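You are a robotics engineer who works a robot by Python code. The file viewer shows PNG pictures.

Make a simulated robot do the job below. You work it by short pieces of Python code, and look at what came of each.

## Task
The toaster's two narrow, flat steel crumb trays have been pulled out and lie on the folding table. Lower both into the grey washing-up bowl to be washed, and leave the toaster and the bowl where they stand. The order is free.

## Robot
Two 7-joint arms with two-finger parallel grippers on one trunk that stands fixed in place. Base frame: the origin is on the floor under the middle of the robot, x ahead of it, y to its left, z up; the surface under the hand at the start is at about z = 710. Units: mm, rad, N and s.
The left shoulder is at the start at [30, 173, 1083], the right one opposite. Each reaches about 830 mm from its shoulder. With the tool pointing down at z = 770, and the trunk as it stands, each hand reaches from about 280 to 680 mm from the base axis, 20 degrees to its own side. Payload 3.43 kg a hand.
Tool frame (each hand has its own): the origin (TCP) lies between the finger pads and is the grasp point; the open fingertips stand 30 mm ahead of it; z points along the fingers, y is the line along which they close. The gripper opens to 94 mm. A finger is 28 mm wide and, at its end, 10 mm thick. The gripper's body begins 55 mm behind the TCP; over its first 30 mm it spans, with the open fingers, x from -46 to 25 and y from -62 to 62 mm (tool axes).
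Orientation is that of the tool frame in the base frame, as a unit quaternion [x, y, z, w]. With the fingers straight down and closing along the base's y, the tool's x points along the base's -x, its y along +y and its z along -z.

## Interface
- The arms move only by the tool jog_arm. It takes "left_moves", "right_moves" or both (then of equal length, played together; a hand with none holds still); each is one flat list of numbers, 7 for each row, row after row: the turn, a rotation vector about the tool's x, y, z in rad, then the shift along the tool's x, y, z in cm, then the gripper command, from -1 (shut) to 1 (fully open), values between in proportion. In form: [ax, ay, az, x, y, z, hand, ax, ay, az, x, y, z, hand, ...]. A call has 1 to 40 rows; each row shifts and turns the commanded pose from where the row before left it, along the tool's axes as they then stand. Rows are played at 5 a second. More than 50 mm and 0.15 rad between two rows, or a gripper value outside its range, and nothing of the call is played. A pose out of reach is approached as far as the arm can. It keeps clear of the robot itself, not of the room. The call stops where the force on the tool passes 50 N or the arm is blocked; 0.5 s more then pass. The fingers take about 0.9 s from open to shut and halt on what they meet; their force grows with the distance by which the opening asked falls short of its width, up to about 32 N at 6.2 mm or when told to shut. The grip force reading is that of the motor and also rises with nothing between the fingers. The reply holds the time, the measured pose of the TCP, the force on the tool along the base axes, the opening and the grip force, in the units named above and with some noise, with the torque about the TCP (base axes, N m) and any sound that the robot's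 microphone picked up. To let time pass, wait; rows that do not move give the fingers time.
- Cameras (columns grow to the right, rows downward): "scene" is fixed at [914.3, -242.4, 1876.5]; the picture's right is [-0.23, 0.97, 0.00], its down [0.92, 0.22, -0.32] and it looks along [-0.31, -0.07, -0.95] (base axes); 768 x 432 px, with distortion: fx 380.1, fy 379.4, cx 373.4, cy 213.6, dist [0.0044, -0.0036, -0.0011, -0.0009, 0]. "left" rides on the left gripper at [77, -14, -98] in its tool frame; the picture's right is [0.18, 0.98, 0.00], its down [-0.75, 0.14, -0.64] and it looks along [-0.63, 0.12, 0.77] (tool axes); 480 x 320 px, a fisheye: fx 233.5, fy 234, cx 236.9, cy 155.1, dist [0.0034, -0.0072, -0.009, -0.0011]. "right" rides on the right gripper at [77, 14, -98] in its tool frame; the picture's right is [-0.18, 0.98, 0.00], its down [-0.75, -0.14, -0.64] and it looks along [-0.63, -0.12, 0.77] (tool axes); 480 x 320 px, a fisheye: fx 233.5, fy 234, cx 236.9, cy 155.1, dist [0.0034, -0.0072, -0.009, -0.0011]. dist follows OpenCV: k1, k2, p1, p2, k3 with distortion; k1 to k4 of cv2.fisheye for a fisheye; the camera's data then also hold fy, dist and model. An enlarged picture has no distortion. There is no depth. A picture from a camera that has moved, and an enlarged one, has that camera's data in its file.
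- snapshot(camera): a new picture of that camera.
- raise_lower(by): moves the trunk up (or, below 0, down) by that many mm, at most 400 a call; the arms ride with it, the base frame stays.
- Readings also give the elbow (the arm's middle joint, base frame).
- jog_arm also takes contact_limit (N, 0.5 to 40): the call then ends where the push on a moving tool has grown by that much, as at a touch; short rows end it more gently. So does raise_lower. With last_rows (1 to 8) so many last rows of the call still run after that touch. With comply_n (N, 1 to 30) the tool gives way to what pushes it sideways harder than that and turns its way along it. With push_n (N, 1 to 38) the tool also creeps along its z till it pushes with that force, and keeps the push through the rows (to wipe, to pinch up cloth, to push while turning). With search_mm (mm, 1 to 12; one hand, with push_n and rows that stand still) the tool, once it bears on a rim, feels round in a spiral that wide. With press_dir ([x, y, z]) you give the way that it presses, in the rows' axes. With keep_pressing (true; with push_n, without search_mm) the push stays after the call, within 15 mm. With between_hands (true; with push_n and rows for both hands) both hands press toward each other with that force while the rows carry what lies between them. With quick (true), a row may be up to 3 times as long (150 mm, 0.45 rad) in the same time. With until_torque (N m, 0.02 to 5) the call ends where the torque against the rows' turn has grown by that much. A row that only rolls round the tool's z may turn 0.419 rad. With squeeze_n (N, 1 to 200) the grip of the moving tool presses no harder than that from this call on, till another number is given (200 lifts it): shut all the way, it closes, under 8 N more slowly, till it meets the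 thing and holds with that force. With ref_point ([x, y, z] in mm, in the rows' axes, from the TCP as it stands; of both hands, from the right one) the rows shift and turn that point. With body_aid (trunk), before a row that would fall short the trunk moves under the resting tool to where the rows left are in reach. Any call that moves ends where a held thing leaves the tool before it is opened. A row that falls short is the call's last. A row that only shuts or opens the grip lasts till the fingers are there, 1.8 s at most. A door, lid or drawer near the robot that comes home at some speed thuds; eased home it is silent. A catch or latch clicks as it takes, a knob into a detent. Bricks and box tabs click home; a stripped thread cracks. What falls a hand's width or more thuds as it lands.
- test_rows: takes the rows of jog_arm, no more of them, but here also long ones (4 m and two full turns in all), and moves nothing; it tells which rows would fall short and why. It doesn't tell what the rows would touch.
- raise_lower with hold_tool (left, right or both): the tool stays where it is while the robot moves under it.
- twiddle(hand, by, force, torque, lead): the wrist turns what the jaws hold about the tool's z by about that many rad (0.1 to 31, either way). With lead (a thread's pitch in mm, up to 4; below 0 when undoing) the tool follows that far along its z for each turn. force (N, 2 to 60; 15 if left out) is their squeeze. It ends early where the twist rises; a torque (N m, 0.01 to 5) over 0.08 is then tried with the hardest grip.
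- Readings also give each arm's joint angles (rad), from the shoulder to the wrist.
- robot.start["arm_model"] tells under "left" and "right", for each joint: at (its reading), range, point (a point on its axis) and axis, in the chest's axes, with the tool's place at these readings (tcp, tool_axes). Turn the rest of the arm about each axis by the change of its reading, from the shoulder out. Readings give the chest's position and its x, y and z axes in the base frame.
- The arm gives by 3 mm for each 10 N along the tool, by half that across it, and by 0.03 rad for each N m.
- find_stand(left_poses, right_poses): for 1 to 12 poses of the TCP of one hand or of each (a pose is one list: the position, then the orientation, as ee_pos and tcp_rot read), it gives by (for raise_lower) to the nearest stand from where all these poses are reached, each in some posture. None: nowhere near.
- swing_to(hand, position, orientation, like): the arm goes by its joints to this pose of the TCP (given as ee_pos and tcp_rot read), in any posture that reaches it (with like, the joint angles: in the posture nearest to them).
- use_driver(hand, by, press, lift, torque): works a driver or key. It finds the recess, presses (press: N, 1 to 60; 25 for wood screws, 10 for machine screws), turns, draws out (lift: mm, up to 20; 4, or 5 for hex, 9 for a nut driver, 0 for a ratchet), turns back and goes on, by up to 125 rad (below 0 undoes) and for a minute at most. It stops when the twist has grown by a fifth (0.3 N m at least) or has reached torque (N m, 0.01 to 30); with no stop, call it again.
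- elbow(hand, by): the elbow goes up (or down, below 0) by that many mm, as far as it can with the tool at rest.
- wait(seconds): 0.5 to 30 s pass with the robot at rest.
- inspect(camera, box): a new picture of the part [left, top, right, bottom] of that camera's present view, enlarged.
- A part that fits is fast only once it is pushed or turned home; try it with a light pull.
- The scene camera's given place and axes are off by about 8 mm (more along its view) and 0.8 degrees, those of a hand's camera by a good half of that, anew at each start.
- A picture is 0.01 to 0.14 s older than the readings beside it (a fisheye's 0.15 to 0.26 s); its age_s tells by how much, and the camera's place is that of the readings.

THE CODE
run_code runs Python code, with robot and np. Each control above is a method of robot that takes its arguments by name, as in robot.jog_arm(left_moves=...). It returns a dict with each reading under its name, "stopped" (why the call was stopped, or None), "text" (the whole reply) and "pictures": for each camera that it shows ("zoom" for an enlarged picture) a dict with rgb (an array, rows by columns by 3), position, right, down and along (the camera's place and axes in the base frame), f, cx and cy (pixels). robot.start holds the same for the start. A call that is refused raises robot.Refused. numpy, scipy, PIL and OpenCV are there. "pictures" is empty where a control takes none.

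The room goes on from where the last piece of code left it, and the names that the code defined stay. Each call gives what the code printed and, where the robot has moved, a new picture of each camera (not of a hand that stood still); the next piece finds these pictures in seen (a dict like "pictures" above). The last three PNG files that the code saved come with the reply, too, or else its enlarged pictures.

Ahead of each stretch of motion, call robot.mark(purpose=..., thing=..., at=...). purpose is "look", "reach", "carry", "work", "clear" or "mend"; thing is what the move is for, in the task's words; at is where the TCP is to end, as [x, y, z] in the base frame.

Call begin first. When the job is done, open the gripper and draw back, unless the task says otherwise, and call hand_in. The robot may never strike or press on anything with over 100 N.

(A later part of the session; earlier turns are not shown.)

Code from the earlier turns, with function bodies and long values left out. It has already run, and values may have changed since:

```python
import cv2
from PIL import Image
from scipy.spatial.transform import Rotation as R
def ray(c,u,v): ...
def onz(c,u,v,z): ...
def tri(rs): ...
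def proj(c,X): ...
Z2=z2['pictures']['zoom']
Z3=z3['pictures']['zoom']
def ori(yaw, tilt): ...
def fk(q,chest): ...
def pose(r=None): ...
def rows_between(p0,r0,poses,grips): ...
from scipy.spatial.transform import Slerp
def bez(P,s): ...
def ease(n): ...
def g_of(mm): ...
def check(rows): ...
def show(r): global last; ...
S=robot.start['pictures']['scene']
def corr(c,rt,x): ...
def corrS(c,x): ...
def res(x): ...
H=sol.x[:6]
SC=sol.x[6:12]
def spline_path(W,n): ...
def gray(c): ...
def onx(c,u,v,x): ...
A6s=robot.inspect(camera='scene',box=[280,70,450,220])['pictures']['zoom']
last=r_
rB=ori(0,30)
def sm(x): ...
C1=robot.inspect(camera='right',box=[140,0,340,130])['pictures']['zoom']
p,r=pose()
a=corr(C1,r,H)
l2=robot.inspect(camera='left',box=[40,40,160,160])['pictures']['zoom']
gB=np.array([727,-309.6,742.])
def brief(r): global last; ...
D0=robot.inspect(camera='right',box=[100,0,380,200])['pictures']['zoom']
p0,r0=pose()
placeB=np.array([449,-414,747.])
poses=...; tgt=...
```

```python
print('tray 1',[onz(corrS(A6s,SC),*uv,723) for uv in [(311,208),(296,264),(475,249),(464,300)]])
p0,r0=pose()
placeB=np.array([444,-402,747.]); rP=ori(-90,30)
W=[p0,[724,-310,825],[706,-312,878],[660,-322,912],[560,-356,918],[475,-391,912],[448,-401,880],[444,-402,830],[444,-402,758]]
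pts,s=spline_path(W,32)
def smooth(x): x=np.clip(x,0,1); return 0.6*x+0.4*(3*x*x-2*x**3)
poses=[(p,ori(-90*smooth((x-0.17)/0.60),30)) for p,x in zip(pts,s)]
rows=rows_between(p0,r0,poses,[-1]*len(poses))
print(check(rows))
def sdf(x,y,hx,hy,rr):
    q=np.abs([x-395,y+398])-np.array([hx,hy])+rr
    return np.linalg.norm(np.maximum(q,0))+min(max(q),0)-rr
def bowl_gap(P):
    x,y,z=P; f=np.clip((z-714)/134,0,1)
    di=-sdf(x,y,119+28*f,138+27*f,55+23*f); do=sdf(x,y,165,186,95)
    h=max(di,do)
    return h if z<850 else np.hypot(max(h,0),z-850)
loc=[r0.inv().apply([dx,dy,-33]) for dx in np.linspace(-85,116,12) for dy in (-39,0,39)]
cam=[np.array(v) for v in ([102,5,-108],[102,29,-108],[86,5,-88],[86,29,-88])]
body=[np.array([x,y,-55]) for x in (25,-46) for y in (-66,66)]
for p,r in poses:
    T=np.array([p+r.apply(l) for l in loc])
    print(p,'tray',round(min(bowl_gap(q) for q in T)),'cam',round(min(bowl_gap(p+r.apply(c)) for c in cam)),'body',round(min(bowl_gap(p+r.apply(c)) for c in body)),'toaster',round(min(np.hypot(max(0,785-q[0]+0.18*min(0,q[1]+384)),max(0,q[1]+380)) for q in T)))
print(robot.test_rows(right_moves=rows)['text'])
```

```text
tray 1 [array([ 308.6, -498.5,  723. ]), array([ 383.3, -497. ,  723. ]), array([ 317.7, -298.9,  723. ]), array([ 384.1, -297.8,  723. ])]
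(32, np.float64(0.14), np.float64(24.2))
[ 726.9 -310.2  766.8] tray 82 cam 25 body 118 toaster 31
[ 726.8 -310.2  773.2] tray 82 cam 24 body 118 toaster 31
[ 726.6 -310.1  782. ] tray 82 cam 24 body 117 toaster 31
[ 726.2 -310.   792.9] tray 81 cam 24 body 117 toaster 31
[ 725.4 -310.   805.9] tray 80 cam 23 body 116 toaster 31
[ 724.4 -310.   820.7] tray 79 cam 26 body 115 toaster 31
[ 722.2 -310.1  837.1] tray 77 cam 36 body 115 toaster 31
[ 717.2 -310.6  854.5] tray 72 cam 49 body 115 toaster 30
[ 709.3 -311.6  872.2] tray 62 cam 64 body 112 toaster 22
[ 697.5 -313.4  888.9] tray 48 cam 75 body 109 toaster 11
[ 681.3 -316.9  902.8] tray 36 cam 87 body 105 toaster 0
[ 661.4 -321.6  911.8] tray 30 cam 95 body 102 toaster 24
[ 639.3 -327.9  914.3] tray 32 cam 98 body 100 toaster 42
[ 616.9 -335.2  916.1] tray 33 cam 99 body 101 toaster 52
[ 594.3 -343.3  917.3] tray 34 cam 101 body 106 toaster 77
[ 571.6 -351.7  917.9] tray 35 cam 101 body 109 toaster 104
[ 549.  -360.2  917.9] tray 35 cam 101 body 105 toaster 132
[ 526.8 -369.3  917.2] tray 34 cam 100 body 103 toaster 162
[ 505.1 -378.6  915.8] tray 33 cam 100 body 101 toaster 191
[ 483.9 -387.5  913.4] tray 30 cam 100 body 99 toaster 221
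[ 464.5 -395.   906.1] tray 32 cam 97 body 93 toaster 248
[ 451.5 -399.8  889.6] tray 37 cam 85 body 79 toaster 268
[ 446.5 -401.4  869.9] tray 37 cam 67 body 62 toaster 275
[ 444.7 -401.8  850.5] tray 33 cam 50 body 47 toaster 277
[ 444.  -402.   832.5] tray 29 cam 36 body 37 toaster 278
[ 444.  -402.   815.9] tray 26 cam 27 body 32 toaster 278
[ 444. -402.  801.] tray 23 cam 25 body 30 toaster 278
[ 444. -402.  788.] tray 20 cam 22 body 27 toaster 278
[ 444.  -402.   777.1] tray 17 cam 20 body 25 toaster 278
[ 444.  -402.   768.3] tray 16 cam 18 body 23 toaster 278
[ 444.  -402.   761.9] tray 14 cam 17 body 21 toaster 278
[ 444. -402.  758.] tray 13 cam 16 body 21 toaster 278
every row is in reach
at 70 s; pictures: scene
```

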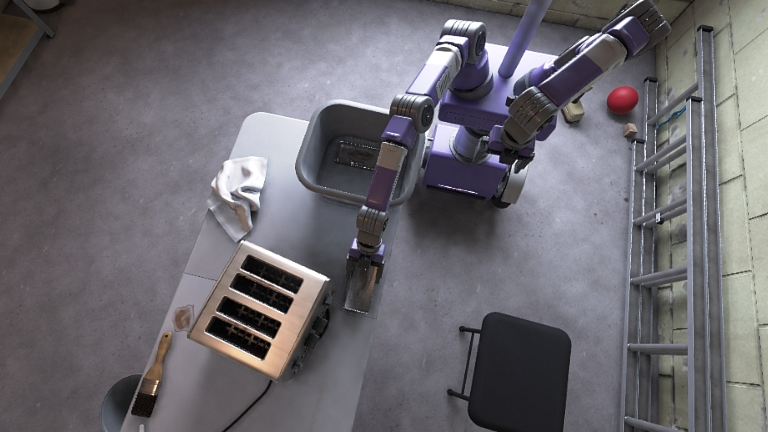

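```python
print('lever',[onz(corrS(Z2,SC),208,330,z) for z in (780,820,860)],'corner',[onz(corrS(Z2,SC),195,235,z) for z in (860,890)])
W=[p0,[724,-309,825],[706,-307,878],[658,-308,912],[560,-342,918],[475,-388,912],[448,-401,880],[444,-402,830],[444,-402,758]]
pts,s=spline_path(W,36)
poses=[(p,ori(-90*smooth((x-0.28)/0.53),30)) for p,x in zip(pts,s)]
rows=rows_between(p0,r0,poses,[-1]*len(poses))
print(check(rows))
for p,r in poses:
    T=np.array([p+r.apply(l) for l in loc])
    print(p,'tray',round(min(bowl_gap(q) for q in T)),'cam',round(min(bowl_gap(p+r.apply(c)) for c in cam)),'body',round(min(bowl_gap(p+r.apply(c)) for c in body)),'toaster',round(min(np.hypot(max(0,785-q[0]+0.18*min(0,q[1]+384)),max(0,q[1]+380)) for q in T)))
print(robot.test_rows(right_moves=rows)['text'])
```

```text
lever [array([ 827. , -377.3,  780. ]), array([ 830.2, -372.4,  820. ]), array([ 833.4, -367.5,  860. ])] corner [array([ 785.1, -387.8,  860. ]), array([ 788.9, -383.5,  890. ])]
(36, np.float64(0.14), np.float64(21.7))
[ 726.9 -310.3  766.2] tray 82 cam 25 body 118 toaster 31
[ 726.8 -310.2  771.6] tray 82 cam 25 body 118 toaster 31
[ 726.7 -310.1  778.9] tray 82 cam 24 body 118 toaster 31
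[ 726.4 -309.9  788. ] tray 81 cam 24 body 117 toaster 31
[ 725.9 -309.7  798.8] tray 81 cam 24 body 117 toaster 31
[ 725.1 -309.4  811.1] tray 80 cam 23 body 116 toaster 32
[ 724.  -309.   824.8] tray 79 cam 28 body 115 toaster 32
[ 721.6 -308.5  839.7] tray 77 cam 38 body 115 toaster 33
[ 716.9 -307.7  855.3] tray 72 cam 50 body 115 toaster 33
[ 710.  -307.1  871.2] tray 65 cam 63 body 115 toaster 34
[ 699.6 -307.   886.2] tray 55 cam 73 body 115 toaster 34
[ 685.5 -307.3  899.1] tray 44 cam 83 body 114 toaster 34
[ 668.3 -307.7  909.1] tray 34 cam 92 body 110 toaster 28
[ 648.4 -308.9  913.2] tray 30 cam 96 body 103 toaster 32
[ 628.1 -313.7  915.1] tray 32 cam 98 body 100 toaster 54
[ 608.1 -320.9  916.6] tray 34 cam 100 body 102 toaster 71
[ 588.3 -329.4  917.5] tray 35 cam 101 body 106 toaster 82
[ 568.5 -338.3  918. ] tray 35 cam 101 body 105 toaster 100
[ 548.7 -347.2  917.9] tray 35 cam 101 body 103 toaster 123
[ 529.6 -357.2  917.3] tray 34 cam 101 body 102 toaster 146
[ 511.1 -367.7  916.3] tray 33 cam 101 body 101 toaster 170
[ 493.  -378.2  914.6] tray 31 cam 101 body 100 toaster 195
[ 475.2 -387.9  912. ] tray 29 cam 101 body 99 toaster 221
[ 460.2 -395.4  901.9] tray 27 cam 94 body 91 toaster 244
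[ 450.  -400.2  886.5] tray 33 cam 82 body 78 toaster 262
[ 446.4 -401.4  868.7] tray 36 cam 66 body 62 toaster 273
[ 444.8 -401.8  851.4] tray 33 cam 51 body 48 toaster 277
[ 444.  -402.   835.1] tray 30 cam 38 body 38 toaster 278
[ 444. -402.  820.] tray 27 cam 29 body 32 toaster 278
[ 444.  -402.   806.2] tray 24 cam 26 body 31 toaster 278
[ 444.  -402.   793.9] tray 21 cam 23 body 28 toaster 278
[ 444.  -402.   783.1] tray 19 cam 21 body 26 toaster 278
[ 444. -402.  774.] tray 17 cam 19 body 24 toaster 278
[ 444.  -402.   766.7] tray 15 cam 18 body 22 toaster 278
[ 444.  -402.   761.3] tray 14 cam 17 body 21 toaster 278
[ 444. -402.  758.] tray 13 cam 16 body 21 toaster 278
every row is in reach
at 74 s; pictures: scene
```

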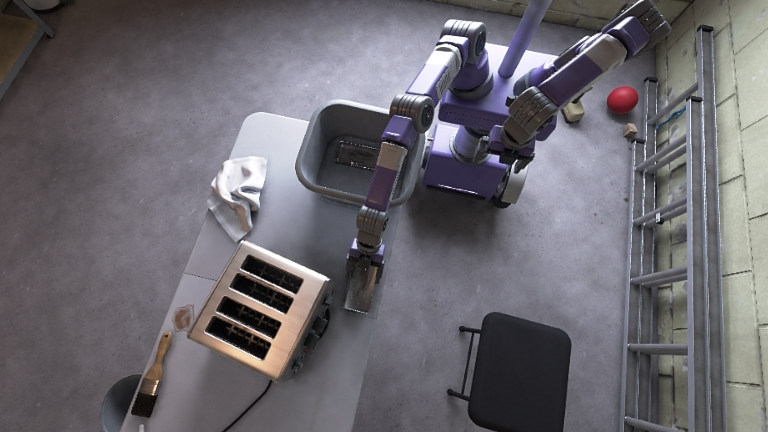

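```python
robot.mark(purpose='carry',thing='second crumb tray',at=list(map(float,placeB)))
brief(robot.jog_arm(right_moves=rows))
if last['stopped'] is None and abs(last['right_finger_gap']-77.5)<1.5:
    p0,r0=pose()
    poses=[(np.array([placeB[0],placeB[1],z]),rP) for z in np.arange(p0[2]-1.5,740,-1.5)]
    brief(robot.jog_arm(right_moves=rows_between(p0,r0,poses,[-1]*len(poses)),contact_limit=2.5))
E1=robot.inspect(camera='right',box=[60,0,420,220])['pictures']['zoom']
E1s=robot.inspect(camera='scene',box=[280,85,450,220])['pictures']['zoom']
E1l=robot.inspect(camera='left',box=[0,0,160,140])['pictures']['zoom']
```

```text
{'time': 81.9, 'right_ee_pos': [444.2, -402.2, 757.2], 'right_tcp_rot': [0.682, 0.684, -0.182, 0.184], 'right_wrist_force': [-0.2, 0.1, -0.6], 'right_finger_gap': 77.5, 'right_gripper_force': 31.8, 'right_elbow': [287.9, -190.2, 1168.3], 'stopped': None} []
{'time': 84.5, 'right_ee_pos': [443.0, -401.1, 745.7], 'right_tcp_rot': [0.685, 0.681, -0.184, 0.184], 'right_wrist_force': [0.0, -0.8, 0.3], 'right_finger_gap': 77.5, 'right_gripper_force': 32.7, 'right_elbow': [295.6, -186.5, 1161.7], 'stopped': "stopped in row 9 (right hand): the force on the tool changed by as much as was asked; the commanded pose now lies on the row's line, as far along as the tool got"} []
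at 86 s; pictures: scene, right, 134_zoom.png, 135_zoom.png, 136_zoom.png
```

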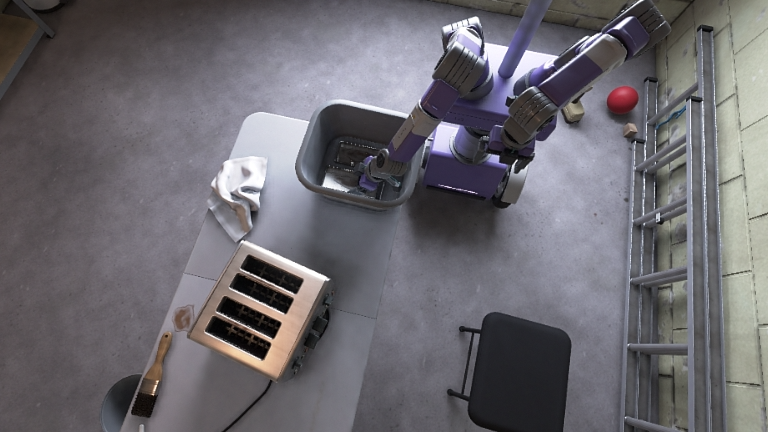

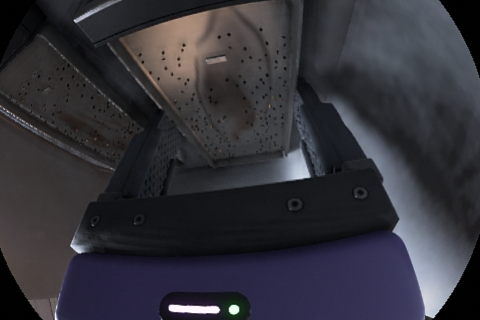

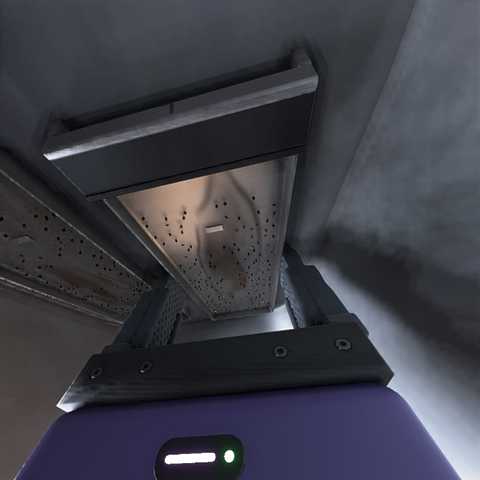

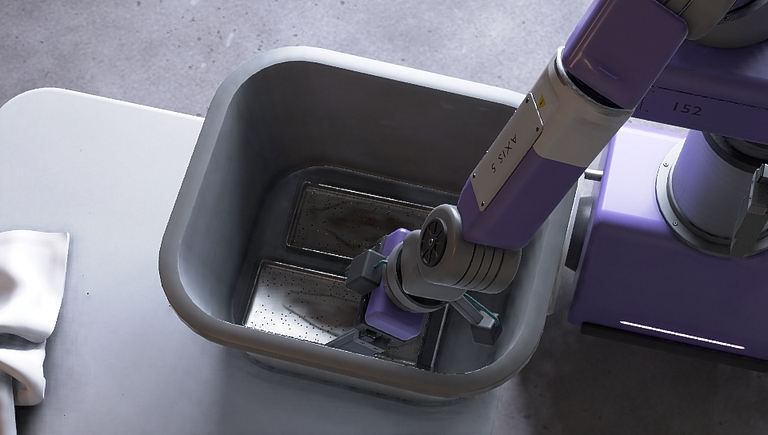

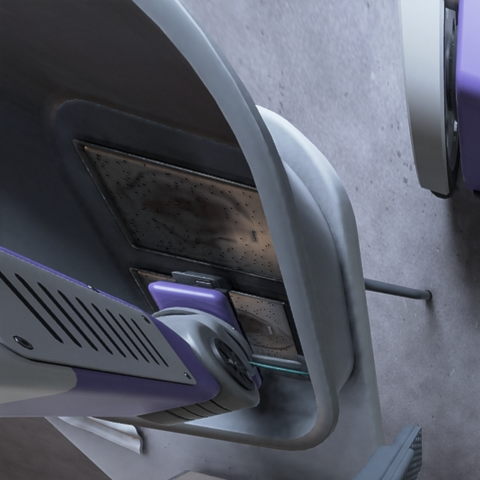

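```python
end=np.array([425,-440,1000.])
robot.mark(purpose='clear',thing='second crumb tray, in the bowl',at=list(map(float,end)))
brief(robot.jog_arm(right_moves=[0,0,0,0,0,0,g_of(89)]))
p0,r0=pose()
W=[p0,[443,-402,790],[440,-410,880],end]
pts,s=spline_path(W,13)
sl=Slerp([0,1],R.concatenate([r0,ori(-80,10)]))
poses=[(p,sl(smooth((x-0.25)/0.75))) for p,x in zip(pts,s)]
rows=rows_between(p0,r0,poses,[g_of(89) if p[2]<790 else 1 for p,_ in poses])
t=robot.test_rows(right_moves=rows)['text'];print(check(rows),t)
if last['right_finger_gap']>85 and 'every row' in t:
    brief(robot.jog_arm(right_moves=rows))
F1=robot.inspect(camera='scene',box=[280,85,450,220])['pictures']['zoom']
F2=robot.inspect(camera='scene',box=[140,90,460,400])['pictures']['zoom']
F3=robot.inspect(camera='left',box=[0,0,160,140])['pictures']['zoom']
Sn=robot.snapshot(camera='scene')['pictures']['scene']
print('toaster shift',cv2.phaseCorrelate(gray(S)[235:390,180:340],gray(Sn)[235:390,180:340]))
print('cloth shift',cv2.phaseCorrelate(gray(S)[150:245,200:275],gray(Sn)[150:245,200:275]))
print('bowl shift',cv2.phaseCorrelate(gray(Z3)[240:420,150:590],gray(F1)[240:420,150:590]))
```

```text
{'time': 87.7, 'right_ee_pos': [443.0, -401.4, 745.8], 'right_tcp_rot': [0.686, 0.681, -0.183, 0.18], 'right_wrist_force': [-0.6, -0.3, -0.5], 'right_finger_gap': 89.3, 'right_gripper_force': 0.0, 'right_elbow': [292.8, -188.1, 1158.5], 'stopped': None} ['right_mean force: [-0.02, 0.28, 0.47]']
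(13, np.float64(0.066), np.float64(28.4)) every row is in reach
{'time': 91.4, 'right_ee_pos': [426.0, -439.4, 1001.7], 'right_tcp_rot': [0.639, 0.764, -0.056, 0.07], 'right_wrist_force': [0.1, 0.1, -0.5], 'right_finger_gap': 94.0, 'right_gripper_force': 0.1, 'right_elbow': [154.6, -278.2, 1254.1], 'stopped': None} []
toaster shift ((-0.014110299696639572, -0.015481676653806176), 0.9934974911995232)
cloth shift ((0.5185409595997044, -0.08648372565084372), 0.9551698625087738)
bowl shift ((-0.03901226185377027, 0.04914456064088313), 0.6276342574696482)
at 94 s; pictures: scene, right, 141_zoom.png, 142_zoom.png, 143_zoom.png
```

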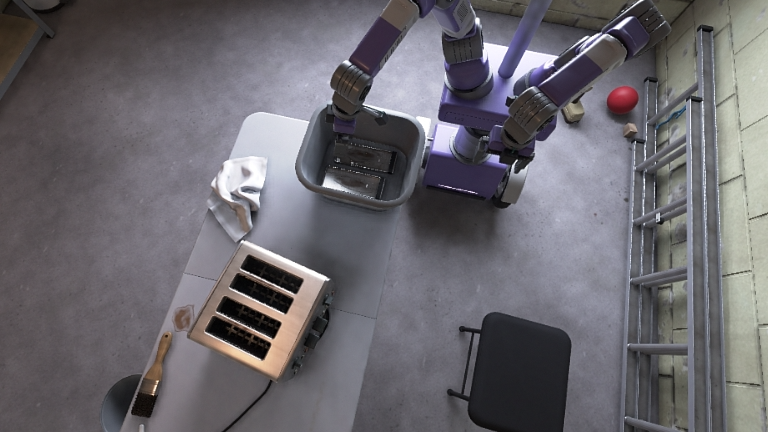

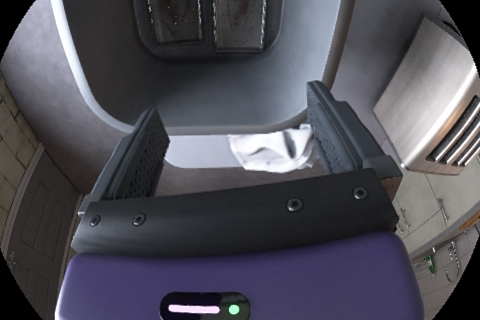

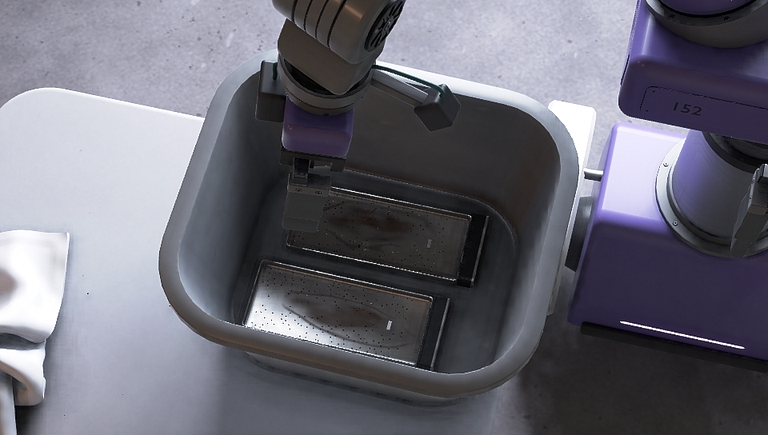

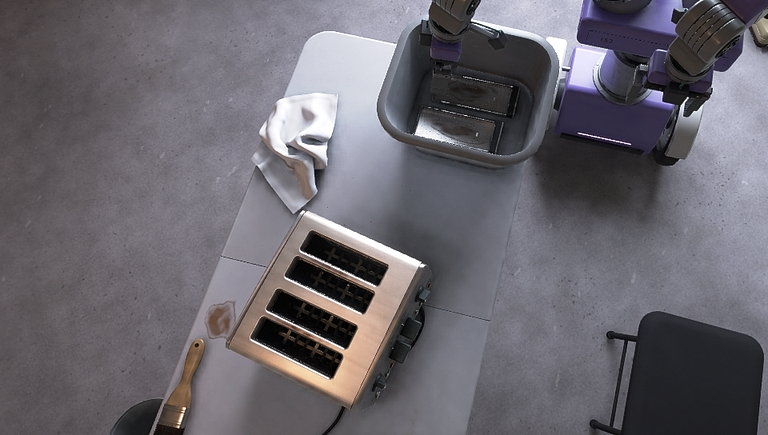

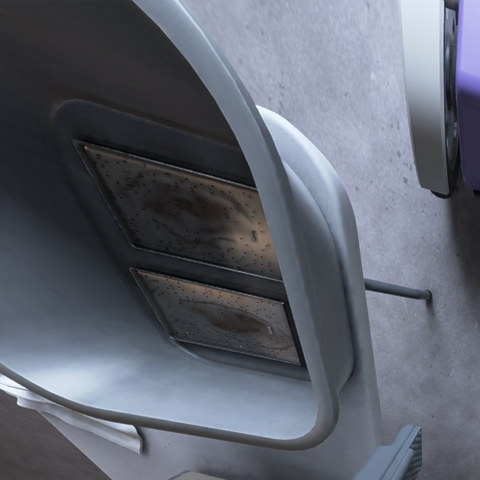

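Request:
hand_in()

```text
Handed in.
```

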